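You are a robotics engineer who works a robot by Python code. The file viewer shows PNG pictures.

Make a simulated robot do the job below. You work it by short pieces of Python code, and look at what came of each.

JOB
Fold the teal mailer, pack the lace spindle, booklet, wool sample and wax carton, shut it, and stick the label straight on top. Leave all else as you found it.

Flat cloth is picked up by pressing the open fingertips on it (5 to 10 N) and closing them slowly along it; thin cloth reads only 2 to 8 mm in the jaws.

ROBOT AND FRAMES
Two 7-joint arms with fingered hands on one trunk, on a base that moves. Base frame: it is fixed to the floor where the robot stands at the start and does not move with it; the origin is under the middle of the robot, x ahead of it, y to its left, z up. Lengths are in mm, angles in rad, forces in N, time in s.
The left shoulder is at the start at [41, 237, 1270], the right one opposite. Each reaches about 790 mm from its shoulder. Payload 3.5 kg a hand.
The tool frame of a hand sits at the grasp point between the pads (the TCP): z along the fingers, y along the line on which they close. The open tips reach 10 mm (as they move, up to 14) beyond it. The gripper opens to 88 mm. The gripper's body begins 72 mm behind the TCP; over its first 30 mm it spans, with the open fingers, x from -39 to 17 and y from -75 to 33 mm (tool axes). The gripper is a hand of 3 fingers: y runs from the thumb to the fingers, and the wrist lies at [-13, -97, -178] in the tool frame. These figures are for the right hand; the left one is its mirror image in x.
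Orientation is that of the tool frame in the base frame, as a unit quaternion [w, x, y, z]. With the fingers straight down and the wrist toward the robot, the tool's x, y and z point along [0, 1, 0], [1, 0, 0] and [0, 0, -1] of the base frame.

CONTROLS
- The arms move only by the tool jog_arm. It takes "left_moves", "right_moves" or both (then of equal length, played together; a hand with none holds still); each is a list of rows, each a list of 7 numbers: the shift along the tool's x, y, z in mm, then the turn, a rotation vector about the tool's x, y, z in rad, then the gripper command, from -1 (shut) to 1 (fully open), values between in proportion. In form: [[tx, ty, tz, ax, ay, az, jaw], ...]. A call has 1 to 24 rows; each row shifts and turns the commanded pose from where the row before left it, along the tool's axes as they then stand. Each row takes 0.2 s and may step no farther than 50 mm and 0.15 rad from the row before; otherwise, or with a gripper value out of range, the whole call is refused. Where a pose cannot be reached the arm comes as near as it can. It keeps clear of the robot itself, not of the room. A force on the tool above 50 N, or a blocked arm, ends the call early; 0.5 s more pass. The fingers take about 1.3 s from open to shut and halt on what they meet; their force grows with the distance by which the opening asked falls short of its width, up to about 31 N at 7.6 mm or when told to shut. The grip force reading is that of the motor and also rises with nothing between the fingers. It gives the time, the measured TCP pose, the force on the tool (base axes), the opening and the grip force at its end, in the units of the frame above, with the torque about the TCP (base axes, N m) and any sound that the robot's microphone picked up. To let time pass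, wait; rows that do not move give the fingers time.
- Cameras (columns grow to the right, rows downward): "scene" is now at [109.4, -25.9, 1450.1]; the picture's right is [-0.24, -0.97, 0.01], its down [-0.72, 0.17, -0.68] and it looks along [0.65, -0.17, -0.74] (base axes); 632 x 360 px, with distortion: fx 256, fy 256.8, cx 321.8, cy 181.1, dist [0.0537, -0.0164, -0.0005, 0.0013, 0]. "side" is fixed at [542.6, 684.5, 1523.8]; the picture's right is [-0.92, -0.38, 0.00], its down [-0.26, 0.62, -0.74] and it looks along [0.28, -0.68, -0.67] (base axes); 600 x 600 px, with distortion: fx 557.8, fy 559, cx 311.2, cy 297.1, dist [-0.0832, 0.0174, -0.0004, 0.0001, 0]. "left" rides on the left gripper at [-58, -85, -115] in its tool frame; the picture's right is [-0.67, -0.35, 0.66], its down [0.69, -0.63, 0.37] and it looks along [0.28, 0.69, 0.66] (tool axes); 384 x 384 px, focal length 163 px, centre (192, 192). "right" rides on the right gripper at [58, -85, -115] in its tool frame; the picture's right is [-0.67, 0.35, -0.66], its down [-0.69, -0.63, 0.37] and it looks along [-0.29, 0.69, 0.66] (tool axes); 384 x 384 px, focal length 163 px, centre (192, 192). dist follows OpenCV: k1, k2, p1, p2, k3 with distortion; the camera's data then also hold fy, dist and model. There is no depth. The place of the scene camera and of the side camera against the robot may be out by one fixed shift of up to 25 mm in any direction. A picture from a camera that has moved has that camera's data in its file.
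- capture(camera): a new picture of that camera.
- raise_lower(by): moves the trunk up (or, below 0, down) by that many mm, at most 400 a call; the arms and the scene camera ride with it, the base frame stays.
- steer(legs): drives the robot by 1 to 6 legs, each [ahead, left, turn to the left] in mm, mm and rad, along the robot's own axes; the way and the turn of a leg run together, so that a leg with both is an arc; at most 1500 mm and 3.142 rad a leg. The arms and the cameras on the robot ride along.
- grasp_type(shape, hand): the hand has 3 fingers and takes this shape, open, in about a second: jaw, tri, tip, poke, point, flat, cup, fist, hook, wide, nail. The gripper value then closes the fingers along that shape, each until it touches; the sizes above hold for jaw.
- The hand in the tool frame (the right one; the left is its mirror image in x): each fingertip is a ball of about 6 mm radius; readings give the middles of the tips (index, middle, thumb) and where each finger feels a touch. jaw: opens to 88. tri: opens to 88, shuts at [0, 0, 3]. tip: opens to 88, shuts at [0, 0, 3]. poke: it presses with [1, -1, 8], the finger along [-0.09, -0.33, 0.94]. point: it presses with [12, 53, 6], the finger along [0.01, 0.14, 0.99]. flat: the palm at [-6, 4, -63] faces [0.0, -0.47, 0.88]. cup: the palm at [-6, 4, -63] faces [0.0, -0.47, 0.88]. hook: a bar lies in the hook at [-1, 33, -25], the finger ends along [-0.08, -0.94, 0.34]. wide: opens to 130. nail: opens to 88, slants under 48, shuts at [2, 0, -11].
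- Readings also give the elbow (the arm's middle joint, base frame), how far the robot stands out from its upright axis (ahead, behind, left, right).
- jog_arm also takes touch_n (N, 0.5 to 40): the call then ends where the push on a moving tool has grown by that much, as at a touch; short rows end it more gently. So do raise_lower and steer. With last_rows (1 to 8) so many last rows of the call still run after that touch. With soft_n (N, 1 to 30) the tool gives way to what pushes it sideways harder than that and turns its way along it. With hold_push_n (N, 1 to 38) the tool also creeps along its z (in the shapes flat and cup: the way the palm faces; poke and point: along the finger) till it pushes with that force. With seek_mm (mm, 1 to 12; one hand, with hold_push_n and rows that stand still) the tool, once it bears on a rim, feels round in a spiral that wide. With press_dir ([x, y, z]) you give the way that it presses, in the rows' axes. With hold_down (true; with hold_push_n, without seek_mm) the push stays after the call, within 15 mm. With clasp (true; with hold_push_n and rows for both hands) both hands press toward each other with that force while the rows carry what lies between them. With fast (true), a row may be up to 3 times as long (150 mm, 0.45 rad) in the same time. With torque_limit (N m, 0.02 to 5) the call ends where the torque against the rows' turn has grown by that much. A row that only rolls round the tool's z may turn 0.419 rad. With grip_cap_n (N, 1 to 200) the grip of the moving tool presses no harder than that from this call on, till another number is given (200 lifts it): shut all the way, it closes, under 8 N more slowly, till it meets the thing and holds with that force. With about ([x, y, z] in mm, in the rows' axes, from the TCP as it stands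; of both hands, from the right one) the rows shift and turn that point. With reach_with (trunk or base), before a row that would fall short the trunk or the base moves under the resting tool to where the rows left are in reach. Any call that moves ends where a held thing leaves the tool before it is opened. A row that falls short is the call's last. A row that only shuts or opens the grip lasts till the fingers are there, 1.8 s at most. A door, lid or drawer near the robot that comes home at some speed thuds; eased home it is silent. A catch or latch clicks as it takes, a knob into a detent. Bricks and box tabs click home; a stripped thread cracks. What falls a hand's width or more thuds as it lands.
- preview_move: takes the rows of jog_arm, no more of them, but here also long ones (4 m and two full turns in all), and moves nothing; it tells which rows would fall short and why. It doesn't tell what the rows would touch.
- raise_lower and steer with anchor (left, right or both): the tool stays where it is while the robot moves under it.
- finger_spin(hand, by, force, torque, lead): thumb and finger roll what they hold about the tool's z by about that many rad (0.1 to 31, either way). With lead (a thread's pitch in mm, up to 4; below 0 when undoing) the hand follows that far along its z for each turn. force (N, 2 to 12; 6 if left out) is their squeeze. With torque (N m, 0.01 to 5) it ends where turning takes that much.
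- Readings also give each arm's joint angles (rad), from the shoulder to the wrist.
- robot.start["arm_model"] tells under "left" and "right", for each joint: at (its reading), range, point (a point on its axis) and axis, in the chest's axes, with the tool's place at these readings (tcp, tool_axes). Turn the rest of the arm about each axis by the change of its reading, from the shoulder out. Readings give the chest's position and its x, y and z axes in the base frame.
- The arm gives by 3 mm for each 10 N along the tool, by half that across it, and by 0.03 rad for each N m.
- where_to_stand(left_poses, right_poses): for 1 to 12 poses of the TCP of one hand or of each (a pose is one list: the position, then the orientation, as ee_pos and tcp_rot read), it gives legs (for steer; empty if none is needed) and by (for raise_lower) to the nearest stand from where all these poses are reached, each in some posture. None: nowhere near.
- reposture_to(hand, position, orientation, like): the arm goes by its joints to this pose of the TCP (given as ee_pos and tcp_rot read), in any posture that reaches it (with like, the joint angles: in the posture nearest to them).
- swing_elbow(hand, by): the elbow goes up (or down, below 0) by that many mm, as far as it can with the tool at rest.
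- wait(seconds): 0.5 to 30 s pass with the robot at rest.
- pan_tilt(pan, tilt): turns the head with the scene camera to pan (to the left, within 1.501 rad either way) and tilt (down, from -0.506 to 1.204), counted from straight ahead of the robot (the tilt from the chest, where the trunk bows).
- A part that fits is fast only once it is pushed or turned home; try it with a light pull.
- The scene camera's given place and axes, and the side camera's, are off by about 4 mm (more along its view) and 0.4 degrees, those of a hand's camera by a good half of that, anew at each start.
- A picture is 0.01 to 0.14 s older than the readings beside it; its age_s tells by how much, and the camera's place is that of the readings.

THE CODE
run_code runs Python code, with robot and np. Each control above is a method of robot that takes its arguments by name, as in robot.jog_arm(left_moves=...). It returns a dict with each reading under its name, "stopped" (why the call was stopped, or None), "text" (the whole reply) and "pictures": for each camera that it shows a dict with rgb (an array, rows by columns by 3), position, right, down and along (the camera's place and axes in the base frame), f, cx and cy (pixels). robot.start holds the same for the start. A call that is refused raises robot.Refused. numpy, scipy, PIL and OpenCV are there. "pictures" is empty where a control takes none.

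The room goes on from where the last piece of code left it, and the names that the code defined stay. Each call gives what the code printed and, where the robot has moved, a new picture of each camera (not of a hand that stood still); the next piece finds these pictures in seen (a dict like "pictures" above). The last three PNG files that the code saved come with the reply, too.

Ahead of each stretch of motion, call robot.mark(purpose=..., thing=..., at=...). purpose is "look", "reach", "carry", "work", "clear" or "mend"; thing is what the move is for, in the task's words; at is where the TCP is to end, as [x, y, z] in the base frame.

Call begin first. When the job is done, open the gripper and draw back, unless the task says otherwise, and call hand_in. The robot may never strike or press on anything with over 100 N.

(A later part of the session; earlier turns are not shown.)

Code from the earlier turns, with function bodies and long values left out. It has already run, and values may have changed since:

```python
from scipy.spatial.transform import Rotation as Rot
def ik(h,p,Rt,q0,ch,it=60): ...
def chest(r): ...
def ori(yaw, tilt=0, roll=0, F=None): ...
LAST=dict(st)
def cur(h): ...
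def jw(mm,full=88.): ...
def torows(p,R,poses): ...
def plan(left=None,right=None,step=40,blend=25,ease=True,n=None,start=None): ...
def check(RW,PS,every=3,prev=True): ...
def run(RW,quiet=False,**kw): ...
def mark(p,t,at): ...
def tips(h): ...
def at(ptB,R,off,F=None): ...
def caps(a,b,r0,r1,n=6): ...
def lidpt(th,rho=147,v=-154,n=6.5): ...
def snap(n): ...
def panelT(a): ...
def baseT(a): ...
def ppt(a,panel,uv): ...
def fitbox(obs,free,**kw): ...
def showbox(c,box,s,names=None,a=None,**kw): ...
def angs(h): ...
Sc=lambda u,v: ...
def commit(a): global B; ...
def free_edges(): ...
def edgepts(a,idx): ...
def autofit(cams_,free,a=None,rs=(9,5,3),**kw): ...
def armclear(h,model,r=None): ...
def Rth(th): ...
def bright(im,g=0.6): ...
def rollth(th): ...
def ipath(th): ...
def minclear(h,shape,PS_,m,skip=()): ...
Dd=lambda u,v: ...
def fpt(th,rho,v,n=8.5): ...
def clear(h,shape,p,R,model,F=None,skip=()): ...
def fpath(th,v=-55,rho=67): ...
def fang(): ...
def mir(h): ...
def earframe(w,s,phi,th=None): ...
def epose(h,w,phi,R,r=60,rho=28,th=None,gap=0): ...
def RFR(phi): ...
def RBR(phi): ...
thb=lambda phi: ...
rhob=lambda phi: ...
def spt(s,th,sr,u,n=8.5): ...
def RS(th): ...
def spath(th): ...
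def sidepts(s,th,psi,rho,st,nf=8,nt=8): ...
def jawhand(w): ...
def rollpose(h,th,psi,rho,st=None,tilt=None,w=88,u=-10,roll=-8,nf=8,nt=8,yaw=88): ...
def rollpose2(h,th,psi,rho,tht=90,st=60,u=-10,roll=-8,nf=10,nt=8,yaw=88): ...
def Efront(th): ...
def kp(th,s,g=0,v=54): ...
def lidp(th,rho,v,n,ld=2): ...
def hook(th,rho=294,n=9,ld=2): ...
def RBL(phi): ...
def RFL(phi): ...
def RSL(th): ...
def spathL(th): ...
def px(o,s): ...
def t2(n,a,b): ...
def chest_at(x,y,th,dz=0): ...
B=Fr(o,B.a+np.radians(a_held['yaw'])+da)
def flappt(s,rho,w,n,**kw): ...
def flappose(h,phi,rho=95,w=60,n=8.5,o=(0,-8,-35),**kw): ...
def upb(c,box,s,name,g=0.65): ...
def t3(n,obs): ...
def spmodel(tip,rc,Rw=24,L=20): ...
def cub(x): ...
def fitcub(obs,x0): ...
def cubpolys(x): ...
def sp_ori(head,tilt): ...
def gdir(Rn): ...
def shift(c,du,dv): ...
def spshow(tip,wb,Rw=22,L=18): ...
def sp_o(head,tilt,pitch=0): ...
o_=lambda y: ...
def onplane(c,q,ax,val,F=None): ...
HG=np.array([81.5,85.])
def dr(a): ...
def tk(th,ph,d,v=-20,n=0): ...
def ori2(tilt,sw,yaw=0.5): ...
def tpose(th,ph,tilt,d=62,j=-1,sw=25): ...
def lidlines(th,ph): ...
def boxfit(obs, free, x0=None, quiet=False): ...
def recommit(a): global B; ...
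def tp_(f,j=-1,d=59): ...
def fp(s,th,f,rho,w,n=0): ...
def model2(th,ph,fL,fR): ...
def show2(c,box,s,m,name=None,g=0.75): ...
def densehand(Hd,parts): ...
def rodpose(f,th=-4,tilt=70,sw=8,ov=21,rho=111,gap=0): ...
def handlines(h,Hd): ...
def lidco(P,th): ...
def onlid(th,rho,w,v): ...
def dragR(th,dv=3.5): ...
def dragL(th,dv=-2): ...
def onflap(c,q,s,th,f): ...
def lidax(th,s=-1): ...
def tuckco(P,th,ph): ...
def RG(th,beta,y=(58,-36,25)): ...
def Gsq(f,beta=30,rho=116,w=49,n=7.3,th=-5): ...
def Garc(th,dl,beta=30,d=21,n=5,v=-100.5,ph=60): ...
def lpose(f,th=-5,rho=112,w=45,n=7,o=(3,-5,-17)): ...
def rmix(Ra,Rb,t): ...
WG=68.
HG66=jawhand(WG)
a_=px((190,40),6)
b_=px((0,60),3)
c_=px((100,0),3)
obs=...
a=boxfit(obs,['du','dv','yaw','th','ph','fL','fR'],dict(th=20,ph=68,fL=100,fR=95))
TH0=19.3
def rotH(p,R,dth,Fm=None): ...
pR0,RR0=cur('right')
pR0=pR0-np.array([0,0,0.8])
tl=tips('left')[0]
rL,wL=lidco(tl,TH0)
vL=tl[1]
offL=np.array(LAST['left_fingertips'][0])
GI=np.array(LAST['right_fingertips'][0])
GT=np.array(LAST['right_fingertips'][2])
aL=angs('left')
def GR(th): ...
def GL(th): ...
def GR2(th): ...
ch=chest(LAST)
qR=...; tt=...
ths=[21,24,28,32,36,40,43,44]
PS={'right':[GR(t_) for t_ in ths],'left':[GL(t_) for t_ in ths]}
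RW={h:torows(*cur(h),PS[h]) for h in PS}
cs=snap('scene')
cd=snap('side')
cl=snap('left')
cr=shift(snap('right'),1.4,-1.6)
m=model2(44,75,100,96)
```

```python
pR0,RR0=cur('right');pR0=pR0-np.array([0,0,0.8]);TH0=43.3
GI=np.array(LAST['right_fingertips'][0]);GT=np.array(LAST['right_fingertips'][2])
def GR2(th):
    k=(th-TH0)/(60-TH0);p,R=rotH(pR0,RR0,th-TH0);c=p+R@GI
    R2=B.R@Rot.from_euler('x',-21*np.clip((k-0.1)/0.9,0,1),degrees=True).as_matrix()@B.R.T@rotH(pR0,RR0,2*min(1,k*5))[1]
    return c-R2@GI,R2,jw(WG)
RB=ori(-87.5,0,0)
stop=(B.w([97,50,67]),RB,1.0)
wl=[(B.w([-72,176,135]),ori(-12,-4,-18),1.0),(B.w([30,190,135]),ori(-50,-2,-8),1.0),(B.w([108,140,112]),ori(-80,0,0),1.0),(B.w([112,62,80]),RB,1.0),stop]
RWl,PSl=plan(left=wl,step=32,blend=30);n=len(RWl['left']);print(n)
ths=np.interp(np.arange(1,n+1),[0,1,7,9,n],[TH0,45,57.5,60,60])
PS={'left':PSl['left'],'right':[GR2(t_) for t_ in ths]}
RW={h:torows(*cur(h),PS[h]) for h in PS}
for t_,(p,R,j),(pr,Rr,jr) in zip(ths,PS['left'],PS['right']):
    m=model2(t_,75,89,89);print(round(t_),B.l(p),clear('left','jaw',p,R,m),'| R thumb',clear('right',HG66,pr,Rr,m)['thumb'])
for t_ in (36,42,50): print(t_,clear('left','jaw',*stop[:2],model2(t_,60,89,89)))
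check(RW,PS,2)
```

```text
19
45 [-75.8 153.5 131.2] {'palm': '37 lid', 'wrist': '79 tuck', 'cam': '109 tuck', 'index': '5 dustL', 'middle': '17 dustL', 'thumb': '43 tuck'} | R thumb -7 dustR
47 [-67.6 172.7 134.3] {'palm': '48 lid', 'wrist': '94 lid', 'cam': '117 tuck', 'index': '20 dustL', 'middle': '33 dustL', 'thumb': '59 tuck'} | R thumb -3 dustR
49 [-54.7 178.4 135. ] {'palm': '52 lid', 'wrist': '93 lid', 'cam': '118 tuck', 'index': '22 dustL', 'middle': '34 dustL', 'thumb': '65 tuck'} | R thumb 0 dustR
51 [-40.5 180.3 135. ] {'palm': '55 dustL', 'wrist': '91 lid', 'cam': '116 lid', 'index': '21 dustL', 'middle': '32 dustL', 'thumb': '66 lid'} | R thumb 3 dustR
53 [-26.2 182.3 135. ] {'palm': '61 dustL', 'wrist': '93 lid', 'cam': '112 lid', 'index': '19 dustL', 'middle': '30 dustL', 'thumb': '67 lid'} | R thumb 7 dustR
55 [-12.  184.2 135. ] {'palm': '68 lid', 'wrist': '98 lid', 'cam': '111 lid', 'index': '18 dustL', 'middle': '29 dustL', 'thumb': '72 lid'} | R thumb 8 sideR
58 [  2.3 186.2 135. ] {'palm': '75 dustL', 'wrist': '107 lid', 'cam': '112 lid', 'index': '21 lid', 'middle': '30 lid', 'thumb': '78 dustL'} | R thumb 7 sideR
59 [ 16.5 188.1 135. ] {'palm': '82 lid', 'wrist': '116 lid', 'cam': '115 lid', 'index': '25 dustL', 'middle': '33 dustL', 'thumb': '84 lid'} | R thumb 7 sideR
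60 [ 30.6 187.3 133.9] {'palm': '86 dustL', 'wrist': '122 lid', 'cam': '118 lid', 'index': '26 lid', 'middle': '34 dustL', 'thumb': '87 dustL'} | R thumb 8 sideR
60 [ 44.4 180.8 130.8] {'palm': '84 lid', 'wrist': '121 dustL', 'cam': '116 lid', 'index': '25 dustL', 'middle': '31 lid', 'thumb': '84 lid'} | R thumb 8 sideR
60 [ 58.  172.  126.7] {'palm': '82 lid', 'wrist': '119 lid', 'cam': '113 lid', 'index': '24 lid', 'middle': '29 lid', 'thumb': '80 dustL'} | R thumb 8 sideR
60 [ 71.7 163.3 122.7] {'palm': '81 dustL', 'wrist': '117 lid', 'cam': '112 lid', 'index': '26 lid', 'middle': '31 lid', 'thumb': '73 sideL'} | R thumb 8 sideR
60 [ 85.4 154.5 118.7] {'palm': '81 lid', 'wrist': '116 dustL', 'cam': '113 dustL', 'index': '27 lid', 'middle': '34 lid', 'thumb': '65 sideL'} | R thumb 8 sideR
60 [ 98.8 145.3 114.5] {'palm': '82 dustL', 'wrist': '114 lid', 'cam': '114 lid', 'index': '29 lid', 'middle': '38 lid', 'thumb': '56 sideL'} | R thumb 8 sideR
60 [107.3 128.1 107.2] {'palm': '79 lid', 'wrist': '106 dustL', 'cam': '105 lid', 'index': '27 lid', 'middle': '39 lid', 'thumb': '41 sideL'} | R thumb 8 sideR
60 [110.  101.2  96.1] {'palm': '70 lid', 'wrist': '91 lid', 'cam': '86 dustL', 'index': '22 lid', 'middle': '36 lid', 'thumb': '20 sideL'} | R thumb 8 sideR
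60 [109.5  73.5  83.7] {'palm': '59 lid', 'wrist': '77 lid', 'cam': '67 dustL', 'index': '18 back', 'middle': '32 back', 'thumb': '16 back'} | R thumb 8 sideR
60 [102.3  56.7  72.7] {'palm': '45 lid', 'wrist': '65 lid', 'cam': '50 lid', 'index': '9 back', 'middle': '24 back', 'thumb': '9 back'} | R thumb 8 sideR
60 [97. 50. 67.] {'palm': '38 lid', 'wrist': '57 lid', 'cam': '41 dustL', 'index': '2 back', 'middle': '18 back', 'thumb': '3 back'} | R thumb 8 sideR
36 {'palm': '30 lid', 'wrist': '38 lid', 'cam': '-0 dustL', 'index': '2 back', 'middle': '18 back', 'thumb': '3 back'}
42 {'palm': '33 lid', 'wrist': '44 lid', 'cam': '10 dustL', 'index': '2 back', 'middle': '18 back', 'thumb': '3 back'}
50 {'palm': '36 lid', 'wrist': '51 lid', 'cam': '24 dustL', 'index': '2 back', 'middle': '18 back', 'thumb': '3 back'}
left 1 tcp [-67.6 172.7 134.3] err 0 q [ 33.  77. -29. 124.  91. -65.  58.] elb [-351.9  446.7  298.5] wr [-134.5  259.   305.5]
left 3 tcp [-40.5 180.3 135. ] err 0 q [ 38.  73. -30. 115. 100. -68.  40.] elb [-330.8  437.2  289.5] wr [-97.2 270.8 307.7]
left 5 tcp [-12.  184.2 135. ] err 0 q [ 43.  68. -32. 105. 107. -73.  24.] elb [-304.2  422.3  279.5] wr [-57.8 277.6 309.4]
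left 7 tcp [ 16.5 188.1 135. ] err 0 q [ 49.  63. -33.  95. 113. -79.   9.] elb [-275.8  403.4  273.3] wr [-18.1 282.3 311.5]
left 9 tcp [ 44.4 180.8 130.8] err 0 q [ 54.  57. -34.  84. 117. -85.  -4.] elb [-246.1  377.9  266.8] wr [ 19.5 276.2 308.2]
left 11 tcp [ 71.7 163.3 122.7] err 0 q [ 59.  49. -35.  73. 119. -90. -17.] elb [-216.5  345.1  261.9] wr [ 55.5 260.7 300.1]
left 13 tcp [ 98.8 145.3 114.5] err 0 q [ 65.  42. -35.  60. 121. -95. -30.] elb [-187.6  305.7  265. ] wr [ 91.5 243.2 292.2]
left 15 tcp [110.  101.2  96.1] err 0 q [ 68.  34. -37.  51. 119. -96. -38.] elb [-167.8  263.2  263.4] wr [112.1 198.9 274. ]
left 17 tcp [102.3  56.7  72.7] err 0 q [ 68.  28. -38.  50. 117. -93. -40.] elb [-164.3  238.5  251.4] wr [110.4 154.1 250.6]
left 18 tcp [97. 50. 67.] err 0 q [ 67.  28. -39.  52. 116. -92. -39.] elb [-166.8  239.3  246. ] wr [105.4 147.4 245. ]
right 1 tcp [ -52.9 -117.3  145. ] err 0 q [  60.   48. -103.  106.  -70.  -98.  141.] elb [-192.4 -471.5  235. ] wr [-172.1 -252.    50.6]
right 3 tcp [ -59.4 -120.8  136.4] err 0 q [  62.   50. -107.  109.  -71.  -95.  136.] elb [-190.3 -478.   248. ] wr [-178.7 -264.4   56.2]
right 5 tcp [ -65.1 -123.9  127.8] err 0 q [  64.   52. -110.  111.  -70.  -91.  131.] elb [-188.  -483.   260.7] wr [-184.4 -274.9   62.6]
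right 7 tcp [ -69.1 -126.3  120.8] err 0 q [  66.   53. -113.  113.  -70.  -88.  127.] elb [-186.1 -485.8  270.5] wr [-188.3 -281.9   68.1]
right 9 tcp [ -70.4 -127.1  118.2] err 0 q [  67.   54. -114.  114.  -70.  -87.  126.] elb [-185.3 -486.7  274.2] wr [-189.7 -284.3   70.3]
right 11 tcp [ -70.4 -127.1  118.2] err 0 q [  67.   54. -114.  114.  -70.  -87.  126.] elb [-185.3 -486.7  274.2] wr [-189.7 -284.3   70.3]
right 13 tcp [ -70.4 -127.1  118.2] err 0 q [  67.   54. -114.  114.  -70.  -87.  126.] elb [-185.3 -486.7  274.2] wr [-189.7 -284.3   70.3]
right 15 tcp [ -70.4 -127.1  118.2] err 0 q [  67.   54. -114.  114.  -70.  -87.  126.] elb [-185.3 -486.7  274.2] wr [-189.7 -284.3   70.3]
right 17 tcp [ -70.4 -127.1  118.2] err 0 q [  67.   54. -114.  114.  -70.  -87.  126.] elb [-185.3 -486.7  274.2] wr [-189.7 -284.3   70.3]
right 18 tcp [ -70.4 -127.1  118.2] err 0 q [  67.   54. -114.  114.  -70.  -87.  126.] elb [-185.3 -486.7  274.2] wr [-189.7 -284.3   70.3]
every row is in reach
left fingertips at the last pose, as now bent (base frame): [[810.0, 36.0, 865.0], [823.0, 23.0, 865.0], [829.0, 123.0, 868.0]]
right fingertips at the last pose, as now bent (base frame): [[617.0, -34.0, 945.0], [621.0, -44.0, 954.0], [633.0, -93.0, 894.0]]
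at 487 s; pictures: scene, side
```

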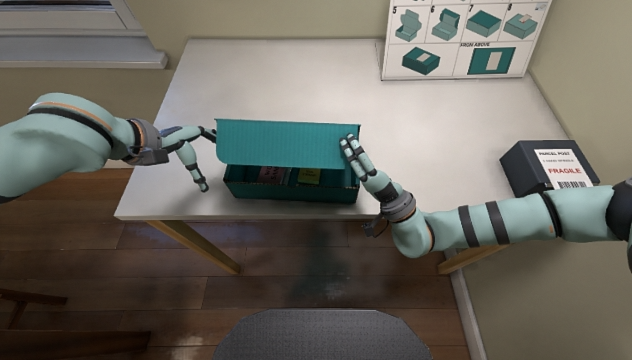

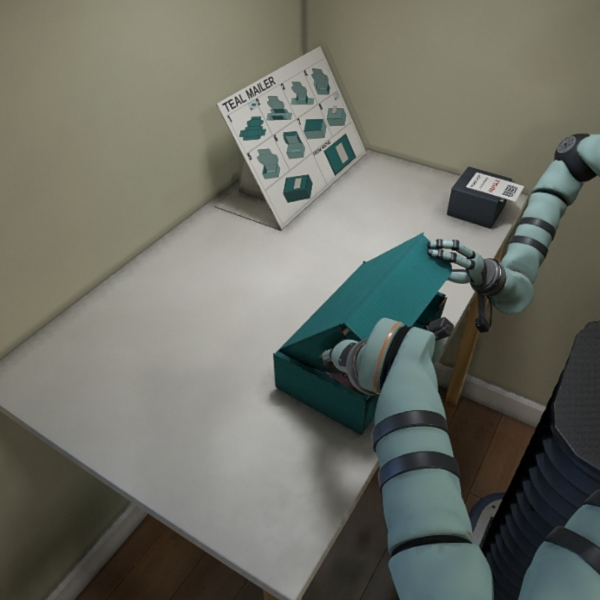

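```python
stop=(B.w([102,55,68]),RB,1.0)
wl=[(B.w([-82,146,123]),ori(-7,-5,-21),1.0),(B.w([-72,180,132]),ori(-14,-4,-17),1.0),(B.w([30,188,135]),ori(-50,-2,-8),1.0),(B.w([108,140,112]),ori(-80,0,0),1.0),(B.w([113,68,82]),RB,1.0),stop]
RWl,PSl=plan(left=wl,step=34,blend=25);n=len(RWl['left']);print(n)
pl0,Rl0=cur('left');lead=[(rotH(pl0,Rl0,2)[0],Rl0,1.0)]
PSL=lead+PSl['left'];n+=1
ths=np.interp(np.arange(1,n+1),[0,1,7,9,n],[TH0,45.3,57.5,60,60])
PS={'left':PSL,'right':[GR2(t_) for t_ in ths]}
RW={h:torows(*cur(h),PS[h]) for h in PS}
print(np.round(np.array(RW['left'])[:5],2))
print([clear('left','jaw',p,R,model2(t_,75,89,89))['index'] for t_,(p,R,j) in zip(ths,PS['left'])])
mark('work','lid of the teal mailer',PS['right'][-1][0])
r=run(RW)
print(tips('right'),tips('left'),B.l(PS['right'][-1][0]),B.l(PS['left'][-1][0]))
cs=snap('scene');cd=snap('side');cl=snap('left');cr=shift(snap('right'),1.4,-1.6)
m=model2(60,75,89,89)
show2(cs,(190,70,410,220),6,m,'a.png',0.6);show2(cl,(60,40,384,384),3,m,'b.png',0.55);show2(cd,(255,220,460,440),5,m,'c.png',0.55)
```

```text
18
[[  1.9  -1.    5.4   0.    0.    0.    1. ]
 [  9.8  -0.5  -7.9   0.    0.    0.    1. ]
 [ 19.9   2.3 -10.9   0.    0.1   0.1   1. ]
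 [  9.6  10.8  -6.1   0.    0.    0.1   1. ]
 [  5.9  14.4  -3.    0.    0.    0.1   1. ]]
['-7 dustL', '3 dustL', '21 dustL', '25 dustL', '22 dustL', '20 dustL', '19 lid', '21 dustL', '25 dustL', '25 dustL', '24 lid', '25 lid', '26 lid', '28 lid', '29 lid', '24 lid', '20 back', '13 back', '7 back']
t 488.4 stopped stopped in row 6 (right hand): the held thing left the tool; the commanded pose is now the measured one
  left B [-58.5 180.9 132.3] F [0.  0.  0.2] w 87.7 gf 0.0 elb [-351.1  444.   296. ] q [ 34.  76. -28. 121.  95. -66.  48.]
  right B [ -63.  -120.8  137.4] F [-0.2  0.4  1.1] w 68.0 gf 0.1 elb [-187.6 -479.4  250. ] q [  62.   51. -108.  110.  -70.  -95.  135.]
     right_touch [[5.7, 36.3, 5.1], None, None]
[[ -75.2  -96.6  167.2]
 [ -68.8 -106.7  174.8]
 [ -47.6 -138.9  103.7]] [[ -14.2  159.1  129.2]
 [  -8.8  172.2  122.8]
 [-105.7  198.3  134.5]] [ -70.4 -127.1  118.2] [102.  55.  68.]
at 488 s; pictures: scene, right, left, side, a.png, b.png, c.png
```

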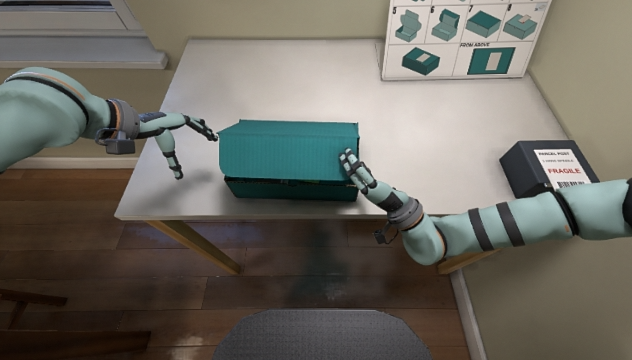

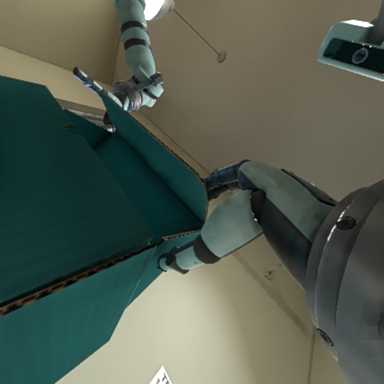

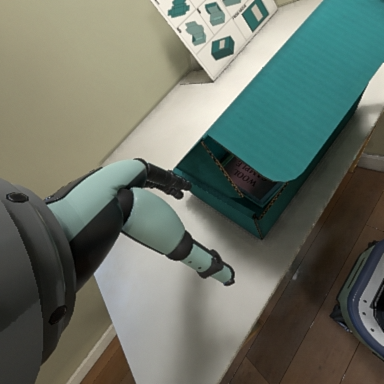

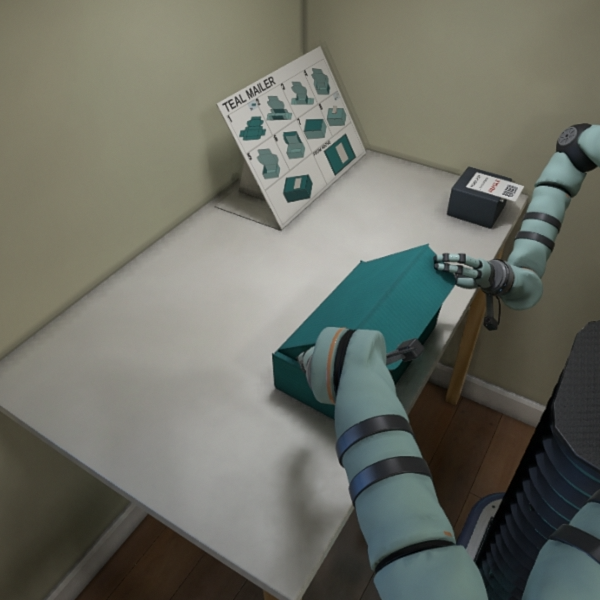

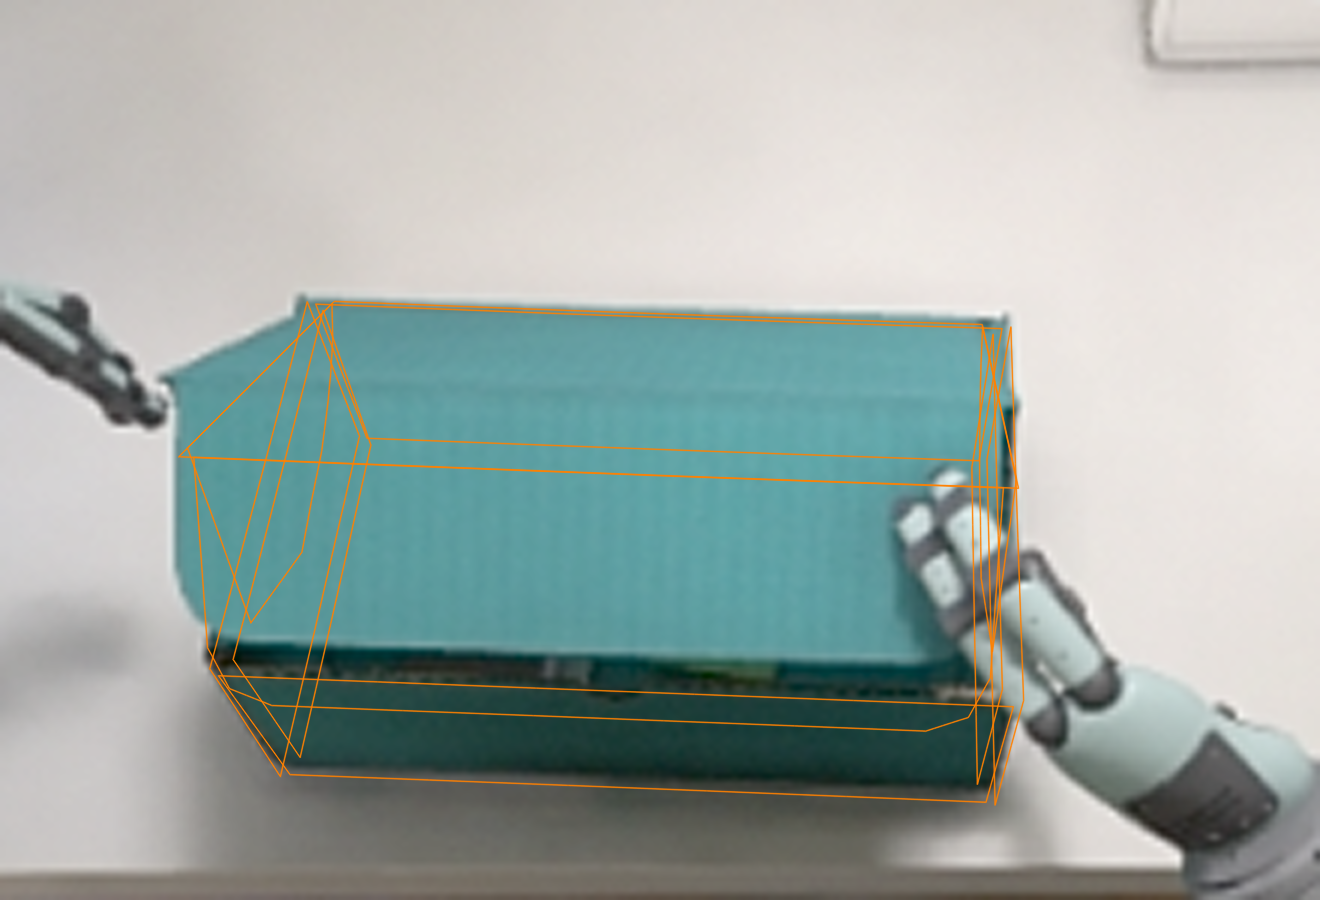

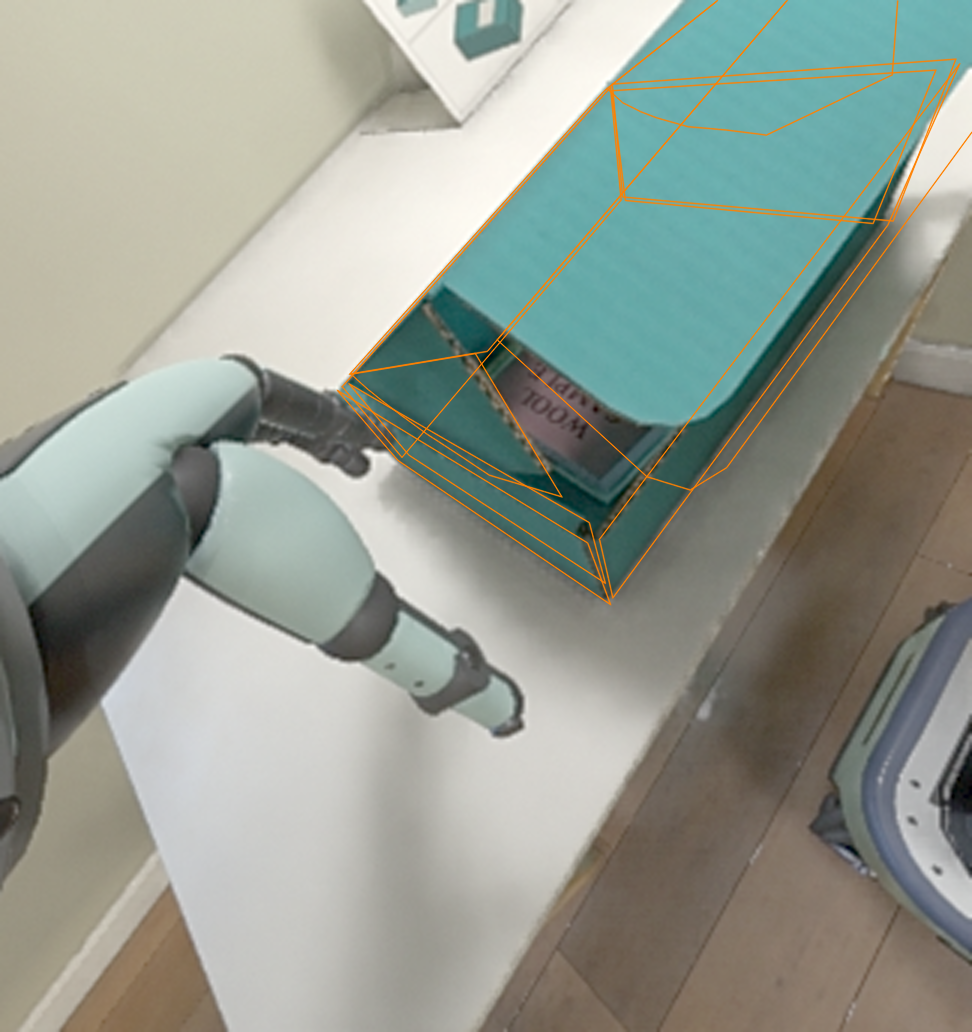

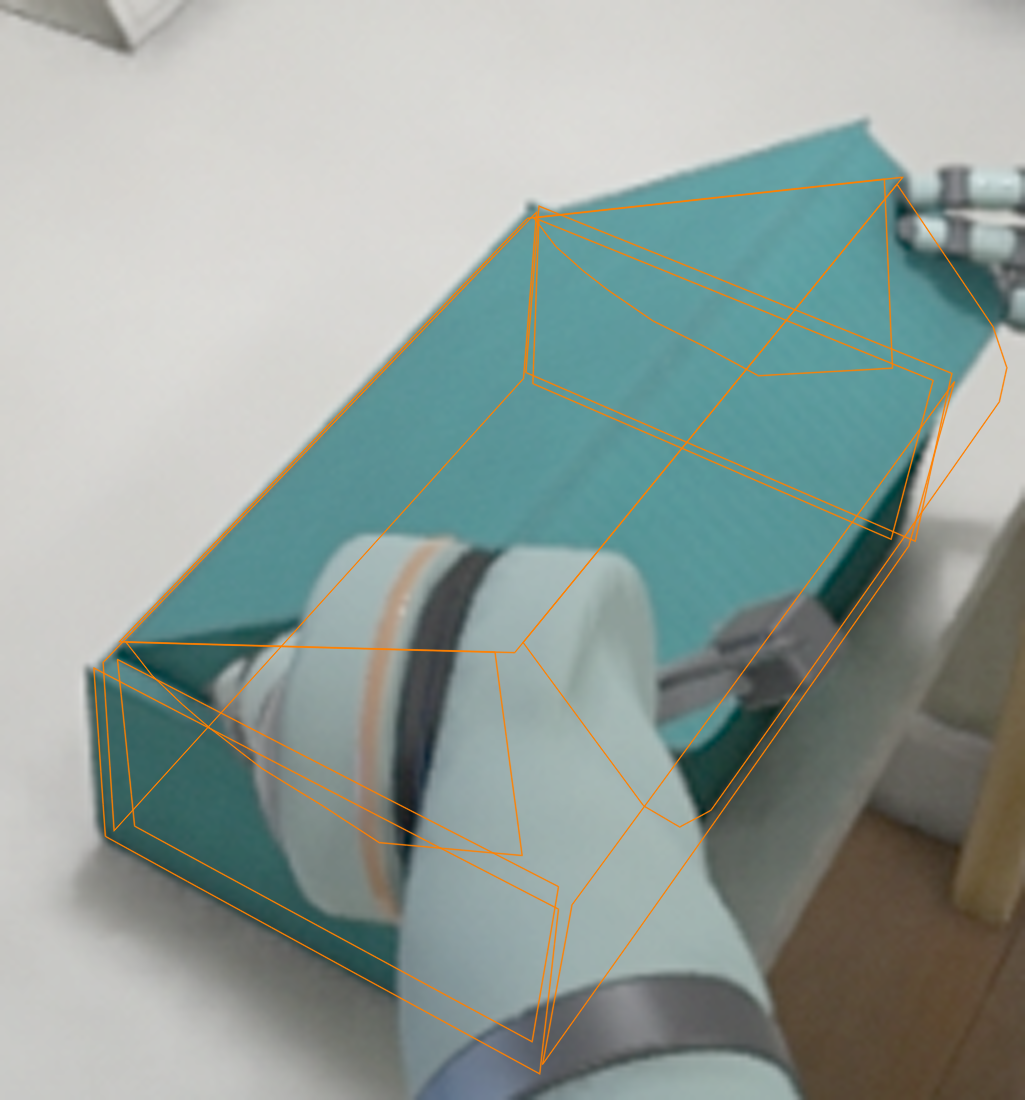

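```python
a_=px((190,70),6);b_=px((60,40),3);c_=px((255,220),5)
obs=[(cs,'lidL',a_(162,378)),(cs,'lidR',a_(1016,404)),(cs,'backL',a_(303,299)),(cs,'backR',a_(1007,318)),(cs,'botL',a_(283,763)),(cs,'botR',a_(988,790)),
     (cl,'lidL',b_(427,293)),(cl,'backL',b_(345,388)),(cl,'botL',b_(606,598)),(cl,'tuckL',b_(690,425)),(cd,'lidR',c_(868,121)),(cd,'backR',c_(531,207)),(cd,'backL',c_(88,668)),(cd,'botBL',c_(103,835))]
a=boxfit(obs,['du','dv','yaw','th','ph'],dict(th=52,ph=68,fL=89,fR=89))
print(tuckco(tips('right')[0]-[a['du'],0,0],a['th'],a['ph']))
```

```text
{'du': 2.2, 'dv': 1.2, 'yaw': 0.3, 'th': 52.1, 'ph': 64.1} res [0.6 1.2 0.7 0.9 1.9 1.6 0.5 3.5 2.  0.6 0.6 0.7 1.7 1.7]
(np.float64(36.7), np.float64(0.9), np.float64(-96.6))
at 488 s; pictures: none, as the robot has not moved
```

```python
recommit(dict(du=2.2,dv=1.0,yaw=0.3))
pR0,RR0=cur('right');TH0=52.
GI=np.array(LAST['right_fingertips'][0]);GT=np.array(LAST['right_fingertips'][2])
def GR2(th):
    k=(th-TH0)/(64-TH0);p,R=rotH(pR0,RR0,th-TH0);c=p+R@GI;hc=B.w([HG[0],B.l(c)[1],HG[1]]);c=c+(hc-c)/np.linalg.norm(hc-c)*2*min(1,3*k)
    R2=B.R@Rot.from_euler('x',-14*min(1,k*1.3),degrees=True).as_matrix()@B.R.T@RR0
    return c-R2@GI,R2,jw(WG)
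RB=ori(-87.5,0,0);stop=(B.w([101,55,68]),RB,1.0)
wl=[(B.w([30,188,135]),ori(-50,-2,-8),1.0),(B.w([108,140,112]),ori(-80,0,0),1.0),(B.w([113,68,82]),RB,1.0),stop]
RWl,PSl=plan(left=wl,step=34,blend=30);n=len(RWl['left']);print(n)
ths=np.interp(np.arange(1,n+1),[0,1,7,9,n],[TH0,53.3,62.5,64,64])
PS={'left':PSl['left'],'right':[GR2(t_) for t_ in ths]}
RW={h:torows(*cur(h),PS[h]) for h in PS}
print([clear('left','jaw',p,R,model2(t_,75,89,89))['index'] for t_,(p,R,j) in zip(ths,PS['left'])])
print([clear('right',HG66,p,R,model2(t_,72,89,89))['thumb'] for t_,(p,R,j) in zip(ths,PS['right'])][:9],clear('right',HG66,*PS['right'][-1][:2],model2(64,72,89,89)))
for h in RW: RW[h]+= [[0,0,0,0,0,0,RW[h][-1][6]]]*2
mark('work','lid of the teal mailer',PS['right'][-1][0])
r=run(RW)
print(tips('right'),tips('left'),B.l(PS['right'][-1][0]),B.l(PS['left'][-1][0]))
cs=snap('scene');cd=snap('side');cl=snap('left');cr=shift(snap('right'),1.4,-1.6)
m=model2(62,75,89,89)
show2(cs,(190,70,410,220),6,m,'a.png',0.6);show2(cl,(60,40,384,384),3,m,'b.png',0.55);show2(cd,(255,220,460,440),5,m,'c.png',0.55)
```

```text
frame in table [-60.1 -45.5   0. ] -2.6
15
['22 dustL', '20 dustL', '18 dustL', '19 dustL', '23 lid', '26 dustL', '25 lid', '26 lid', '27 lid', '28 lid', '28 lid', '25 lid', '20 back', '12 back', '7 back']
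['7 dustR', '9 dustR', '9 sideR', '8 sideR', '8 sideR', '9 sideR', '8 sideR', '8 sideR', '8 sideR'] {'palm': '36 tuck', 'wrist': '64 table', 'cam': '51 table', 'index': '-3 tuck', 'middle': '-1 tuck', 'thumb': '8 sideR'}
t 492.7 stopped None
  left B [101.4  52.7  68.8] F [-0.2 -1.   0.3] w 87.8 gf 0.1 elb [-165.7  237.5  245.3] q [ 67.  28. -37.  50. 116. -93. -40.]
     left_mean force [-0.29, -0.2, -0.01]
  right B [ -77.  -128.2  107.5] F [-0.9  0.2  1.6] w 68.9 gf 0.1 elb [-189.6 -488.   273.4] q [  67.   54. -114.  114.  -70.  -86.  123.]
     right_mean force [-1.14, -0.07, 1.85]
     right_touch [[5.3, 35.6, 6.7], None, None]
[[ -88.1  -96.9  131.2]
 [ -81.9 -104.8  142.1]
 [ -61.8 -154.1   79.2]] [[ 98.7   3.3  67.4]
 [114.    3.   65. ]
 [ 99.4 103.   67.8]] [ -77.5 -128.   108.7] [101.  55.  68.]
at 493 s; pictures: scene, right, left, side, a.png, b.png, c.png
```

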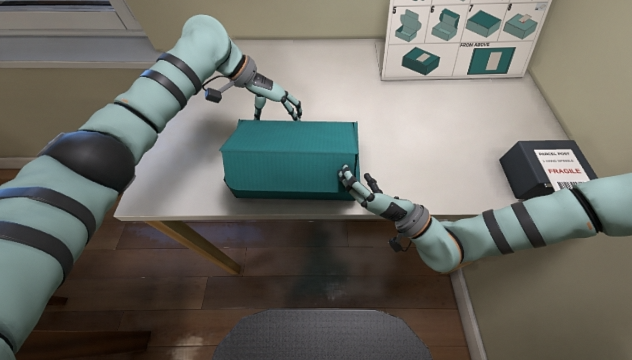

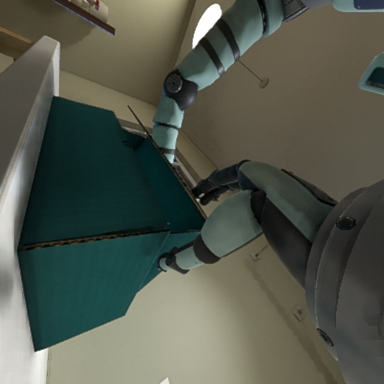

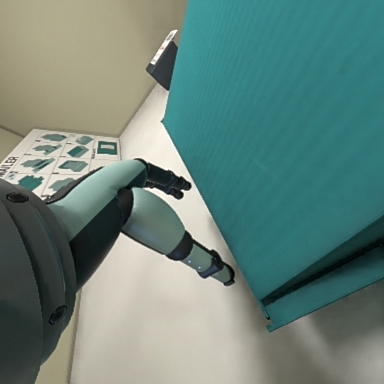

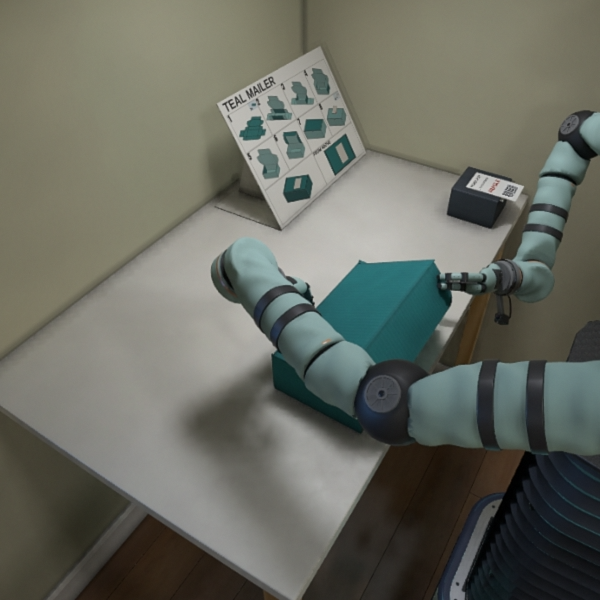

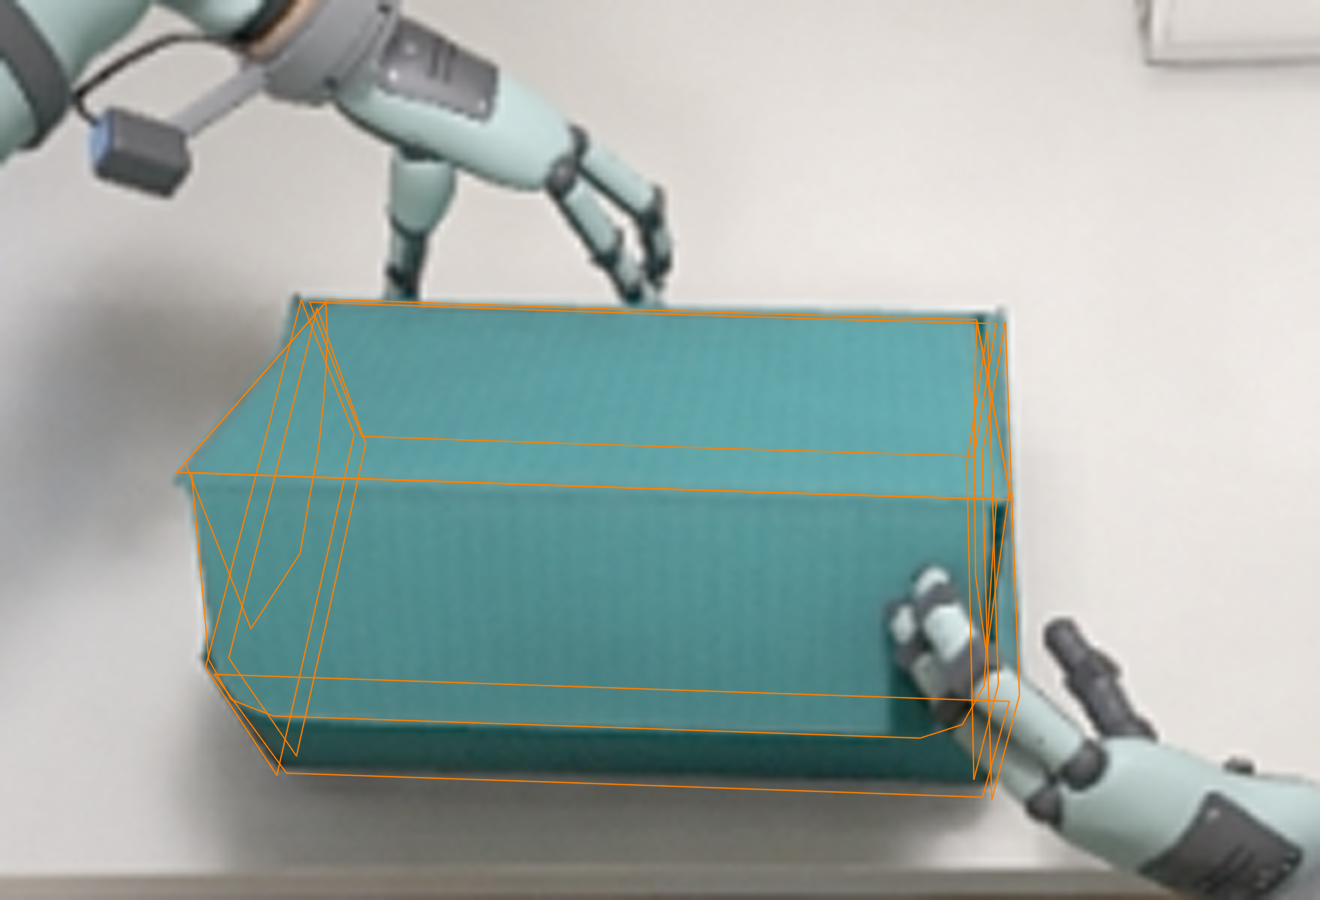

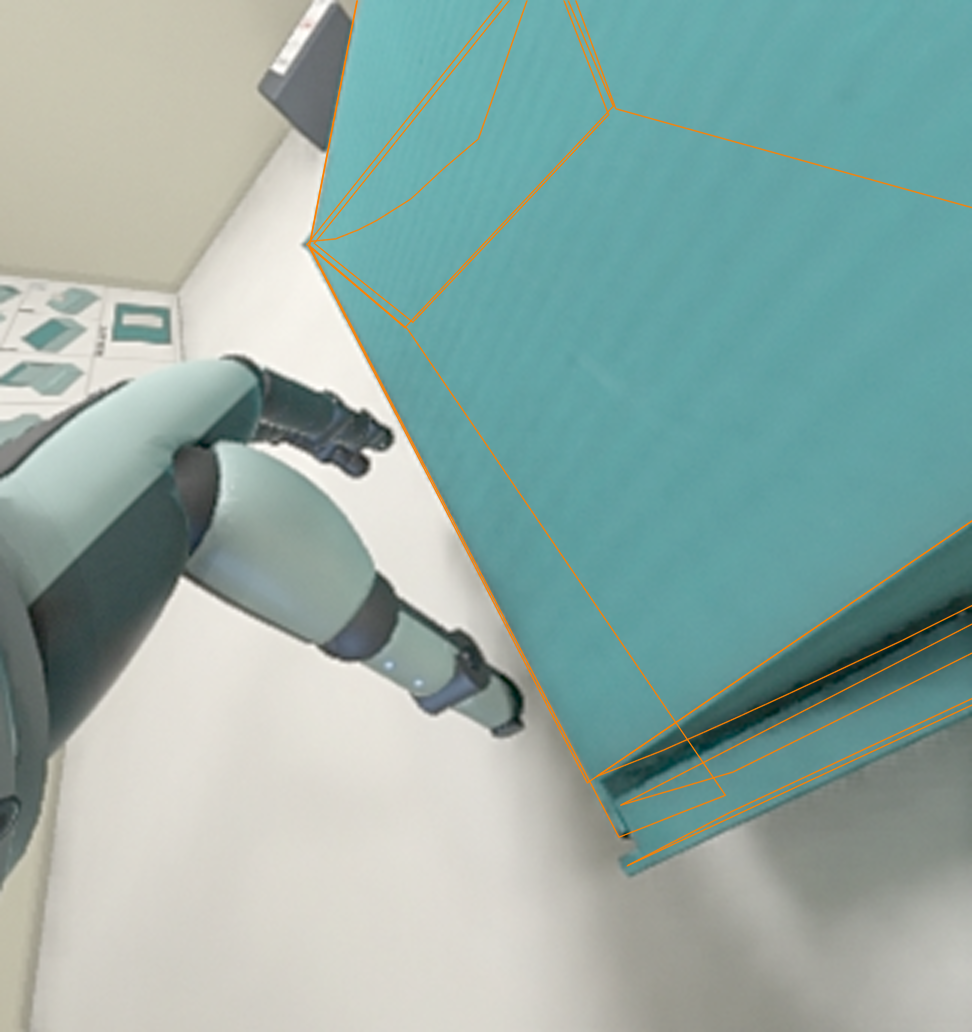

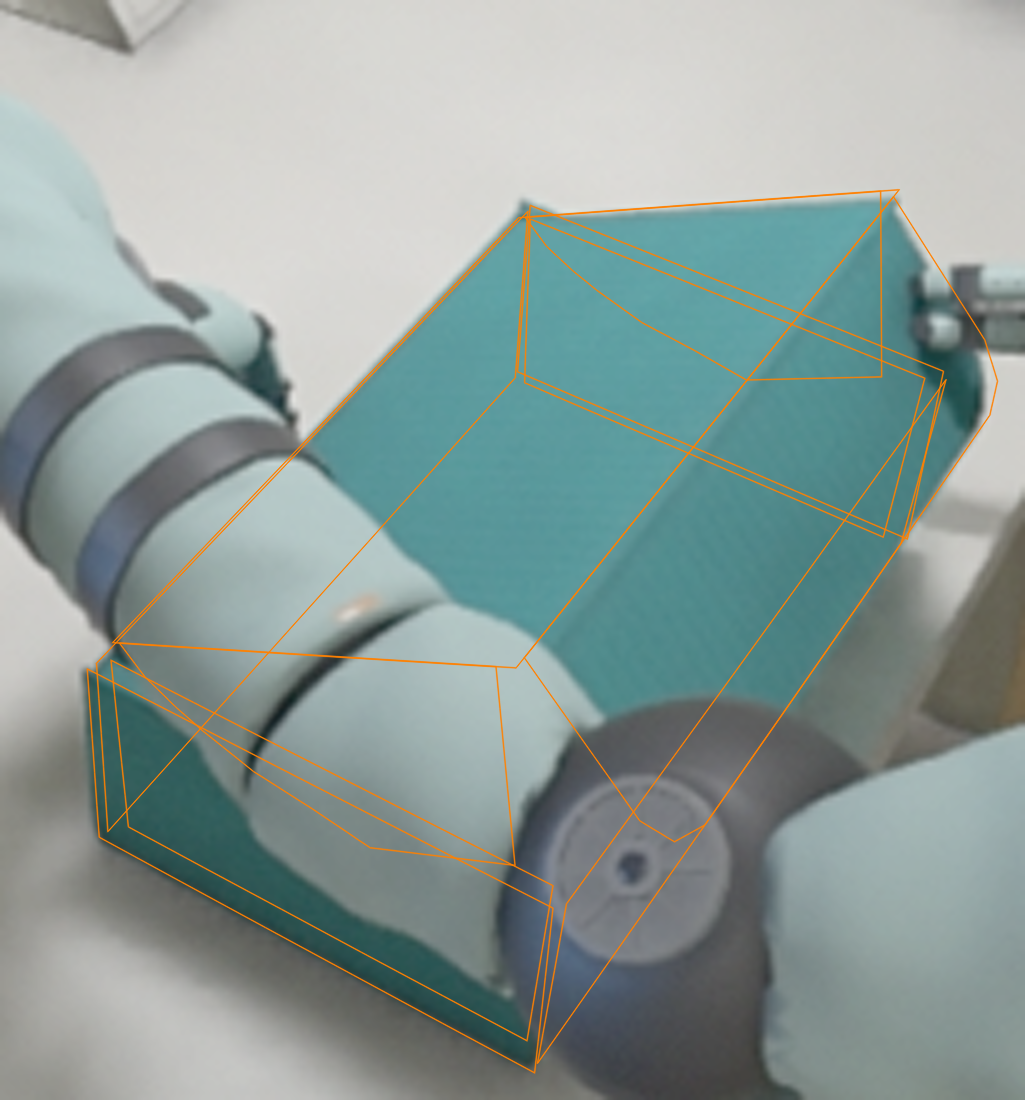

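```python
pR0,RR0=cur('right');print(angs('right'))
RP=lambda t:ori(12,t,20)
JT_=np.array([0.3,-50.3,0.6]);JI_=np.array([4.4,50.1,2.2])
def TP(th,ph,t,d=53,n=7.3,v=2): R=RP(t);return at(tk(th,ph,d,v=v,n=n),R,JT_),R,1.0
qR=np.array(LAST['right_joint angles']);ch=chest(LAST)
hov=(at([-104,-22,214],RP(8),JT_),RP(8),1.0)
R1=rmix(RR0,RP(8),.22);R2=rmix(RR0,RP(8),.66)
wr=[(at([-74,-99,176],R1,GI),R1,jw(WG)),(at([-36,-82,232],R2,JI_),R2,1.0),hov]
RW,PS=plan(right=wr,step=30,blend=25);print(len(RW['right']))
for p,R,j in PS['right']:
    Hd=jawhand((j+1)*44) if j<0.95 else 'jaw'
    print(B.l(p),[ {k:v for k,v in clear('right',Hd,p,R,model2(t_,60,89,89)).items() if float(v.split()[0])<25} for t_ in (43,56)])
check(RW,PS,2,prev=False)
qR=ik('right',hov[0],hov[1],qR,ch)[0]
q_=np.array(LAST['right_joint angles'])
for p,R,j in PS['right']: q_=ik('right',p,R,q_,ch)[0]
for th,ph,t in ((54,60,5),(54,80,10),(55,104,20),(66,104,24)):
    p,R,j=TP(th,ph,t);q_,e,_,pts=ik('right',p,R,q_,ch);print(th,ph,B.l(p),round(e,1),np.round(q_*57.3),B.l(pts[5]),B.l(pts[3]),clear('right','jaw',p,R,model2(th,ph,89,89)))
```

```text
[ 34.2 -46.5  82.9]
14
[ -76.7 -128.2  114.8] [{'middle': '17 tuck', 'thumb': '9 sideR'}, {'index': '-6 tuck', 'middle': '-4 tuck', 'thumb': '9 sideR'}]
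[ -76.1 -128.3  129.6] [{'index': '10 tuck', 'middle': '-3 tuck', 'thumb': '15 sideR'}, {'index': '-5 tuck', 'middle': '-6 tuck', 'thumb': '15 sideR'}]
[ -75.5 -128.2  144.2] [{'index': '-7 tuck', 'middle': '-7 tuck'}, {'index': '1 tuck', 'middle': '4 tuck', 'thumb': '21 dustR'}]
[ -74.8 -125.4  155.7] [{'index': '-1 tuck', 'middle': '-5 tuck', 'thumb': '22 dustR'}, {'index': '11 tuck', 'middle': '12 tuck', 'thumb': '23 dustR'}]
[ -73.9 -121.4  165.9] [{'index': '-5 tuck', 'middle': '-2 tuck', 'thumb': '24 dustR'}, {'index': '18 tuck', 'middle': '20 tuck', 'thumb': '17 tuck'}]
[ -73.1 -117.3  176. ] [{'index': '4 tuck', 'middle': '5 tuck'}, {'thumb': '11 tuck'}]
[ -72.3 -113.3  186.1] [{'index': '12 tuck', 'middle': '12 tuck', 'thumb': '17 tuck'}, {'thumb': '5 tuck'}]
[ -71.4 -109.2  196.3] [{'index': '19 tuck', 'middle': '18 tuck', 'thumb': '11 tuck'}, {'thumb': '7 tuck'}]
[ -69.9 -101.1  204.9] [{'index': '23 tuck', 'middle': '21 tuck', 'thumb': '5 tuck'}, {'thumb': '18 tuck'}]
[-66.3 -80.7 209.1] [{'index': '22 lid', 'middle': '21 tuck', 'thumb': '-3 tuck'}, {}]
[-62.6 -59.3 213. ] [{'index': '22 lid', 'middle': '21 tuck', 'thumb': '3 tuck'}, {}]
[-58.9 -38.  216.8] [{'index': '23 lid', 'middle': '22 tuck', 'thumb': '11 tuck'}, {}]
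[-56.1 -21.9 219.7] [{'index': '24 lid', 'middle': '23 tuck', 'thumb': '18 tuck'}, {}]
[-54.8 -14.5 221. ] [{'middle': '23 lid', 'thumb': '21 tuck'}, {}]
right 1 tcp [ -76.1 -128.3  129.6] err 0 q [  67.   57. -111.  123.  -59.  -82.  121.] elb [-193.9 -499.3  284.5] wr [-214.3 -275.1  106. ]
right 3 tcp [ -74.8 -125.4  155.7] err 0 q [  68.   60. -105.  134.  -40.  -80.  117.] elb [-196.5 -507.8  299.2] wr [-228.7 -257.5  161.9]
right 5 tcp [ -73.1 -117.3  176. ] err 0 q [ 70.  60. -95. 142. -15. -82. 115.] elb [-190.4 -503.8  309.2] wr [-233.2 -235.6  215.7]
right 7 tcp [ -71.4 -109.2  196.3] err 8 q [ 121.   42. -135.  142.   17. -100.  170.] elb [-145.4 -359.7  502.4] wr [-220.7 -213.2  267.1]
right 8 tcp [ -69.9 -101.1  204.9] err 6 q [ 126.   43. -132.  142.   23.  -89.  170.] elb [-157.9 -358.4  527.5] wr [-214.7 -200.2  294.5]
right 9 tcp [-66.3 -80.7 209.1] err 0 q [ 130.   42. -128.  140.   31.  -80.  170.] elb [-165.7 -348.4  543.6] wr [-208.6 -178.2  316.1]
right 11 tcp [-58.9 -38.  216.8] err 0 q [ 135.   39. -122.  130.   45.  -59.  165.] elb [-178.8 -321.4  566.8] wr [-178.5 -130.3  352.3]
right 13 tcp [-54.8 -14.5 221. ] err 0 q [ 138.   36. -122.  124.   54.  -48.  160.] elb [-184.9 -304.4  575.3] wr [-158.9 -105.6  369.5]
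54 60 [-49.1  10.5 168.1] 0.1 [ 130.   28. -121.  116.   51.  -47.  161.] [-144.4  -80.9  322.4] [-158.1 -274.7  534.1] {'palm': '40 lid', 'wrist': '64 tuck', 'cam': '121 tuck', 'index': '13 lid', 'middle': '11 lid', 'thumb': '-1 tuck'}
54 80 [-41.3   8.9 155.6] 0.0 [ 126.   27. -121.  117.   47.  -57.  168.] [-151.2  -82.   300. ] [-147.8 -272.9  514.7] {'palm': '28 tuck', 'wrist': '51 tuck', 'cam': '110 tuck', 'index': '11 lid', 'middle': '9 lid', 'thumb': '-1 tuck'}
55 104 [-27.2   5.6 145.9] 0.1 [ 113.   29. -113.  117.   44.  -78.  170.] [-163.8  -82.5  267.5] [-123.4 -296.7  454.6] {'palm': '17 lid', 'wrist': '38 tuck', 'cam': '96 lid', 'index': '19 lid', 'middle': '17 lid', 'thumb': '-1 tuck'}
66 104 [-33.9   4.2 118.4] 0.1 [ 101.   28. -108.  117.   39.  -91.  170.] [-180.1  -82.   229.7] [-113.  -310.7  390.2] {'palm': '13 lid', 'wrist': '32 lid', 'cam': '89 tuck', 'index': '11 lid', 'middle': '8 lid', 'thumb': '-1 tuck'}
at 493 s; pictures: none, as the robot has not moved
```

```python
def track(h,poses,q=None,sub=4):
    q=np.array(LAST[h+'_joint angles']) if q is None else q;out=[];ch=chest(LAST)
    for p,R,j in poses:
        q,e,er,pts=ik(h,p,R,q,ch);out.append((e,np.round(q*57.3),B.l(pts[3]),B.l(pts[5])))
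    return out,q
for yaw,roll in ((25,20),(25,32),(38,20),(38,30),(50,20)):
    RP=lambda t:ori(yaw,t,roll)
    hov=(at([-100,-22,216],RP(8),JT_),RP(8),1.0)
    R1=ori(50,70,5);R2=ori(50,32,18)
    wr=[(at([-74,-99,176],R1,GI),R1,jw(WG)),(at([-22,-72,236],R2,JI_),R2,1.0),hov]
    wr+=[TP(54,60,5),TP(55,104,20),TP(66,104,24)]
    RW,PS=plan(right=wr,step=30,blend=5)
    o,q_=track('right',PS['right']);Q=np.array([x[1] for x in o])
    print(yaw,roll,len(o),'maxerr %.0f'%max(x[0] for x in o),'q4max',Q[:,3].max(),'q7max',Q[:,6].max(),'q6',Q[:,5].min(),Q[:,5].max(),'last',Q[-1],o[-1][2],clear('right','jaw',*TP(66,104,24)[:2],model2(66,104,89,89)))
print(np.round(np.degrees(Rot.from_matrix(RR0.T@ori(50,70,5)).magnitude())),B.R.T@RR0)
```

```text
25 20 31 maxerr 0 q4max 134.0 q7max 170.0 q6 -86.0 -31.0 last [ 110.   28. -118.  116.   24.  -71.  170.] [-118.3 -301.7  432.5] {'palm': '12 tuck', 'wrist': '21 tuck', 'cam': '83 tuck', 'index': '9 lid', 'middle': '7 lid', 'thumb': '-2 lid'}
25 32 31 maxerr 0 q4max 134.0 q7max 170.0 q6 -86.0 -31.0 last [  98.   36. -110.  116.   12.  -65.  170.] [-116.4 -355.4  383.9] {'palm': '0 lid', 'wrist': '7 tuck', 'cam': '73 lid', 'index': '8 lid', 'middle': '3 lid', 'thumb': '-7 tuck'}
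38 20 30 maxerr 0 q4max 134.0 q7max 164.0 q6 -86.0 -19.0 last [ 105.   33. -115.  114.    9.  -53.  158.] [-116.9 -334.   417.7] {'palm': '10 lid', 'wrist': '11 lid', 'cam': '75 tuck', 'index': '6 lid', 'middle': '4 lid', 'thumb': '-6 tuck'}
38 30 31 maxerr 0 q4max 134.0 q7max 164.0 q6 -86.0 -15.0 last [  96.   38. -109.  112.    0.  -45.  159.] [-119.  -370.2  381.3] {'palm': '-0 lid', 'wrist': '-2 tuck', 'cam': '64 lid', 'index': '5 lid', 'middle': '2 lid', 'thumb': '-12 tuck'}
50 20 30 maxerr 0 q4max 134.0 q7max 164.0 q6 -86.0 -6.0 last [ 101.   37. -111.  110.   -4.  -35.  149.] [-117.6 -355.2  402.3] {'palm': '8 tuck', 'wrist': '5 lid', 'cam': '66 lid', 'index': '1 lid', 'middle': '0 lid', 'thumb': '-10 lid'}
54.0 [[-0.4 -0.3  0.9]
 [ 0.6  0.7  0.5]
 [-0.7  0.7 -0.1]]
at 493 s; pictures: none, as the robot has not moved
```

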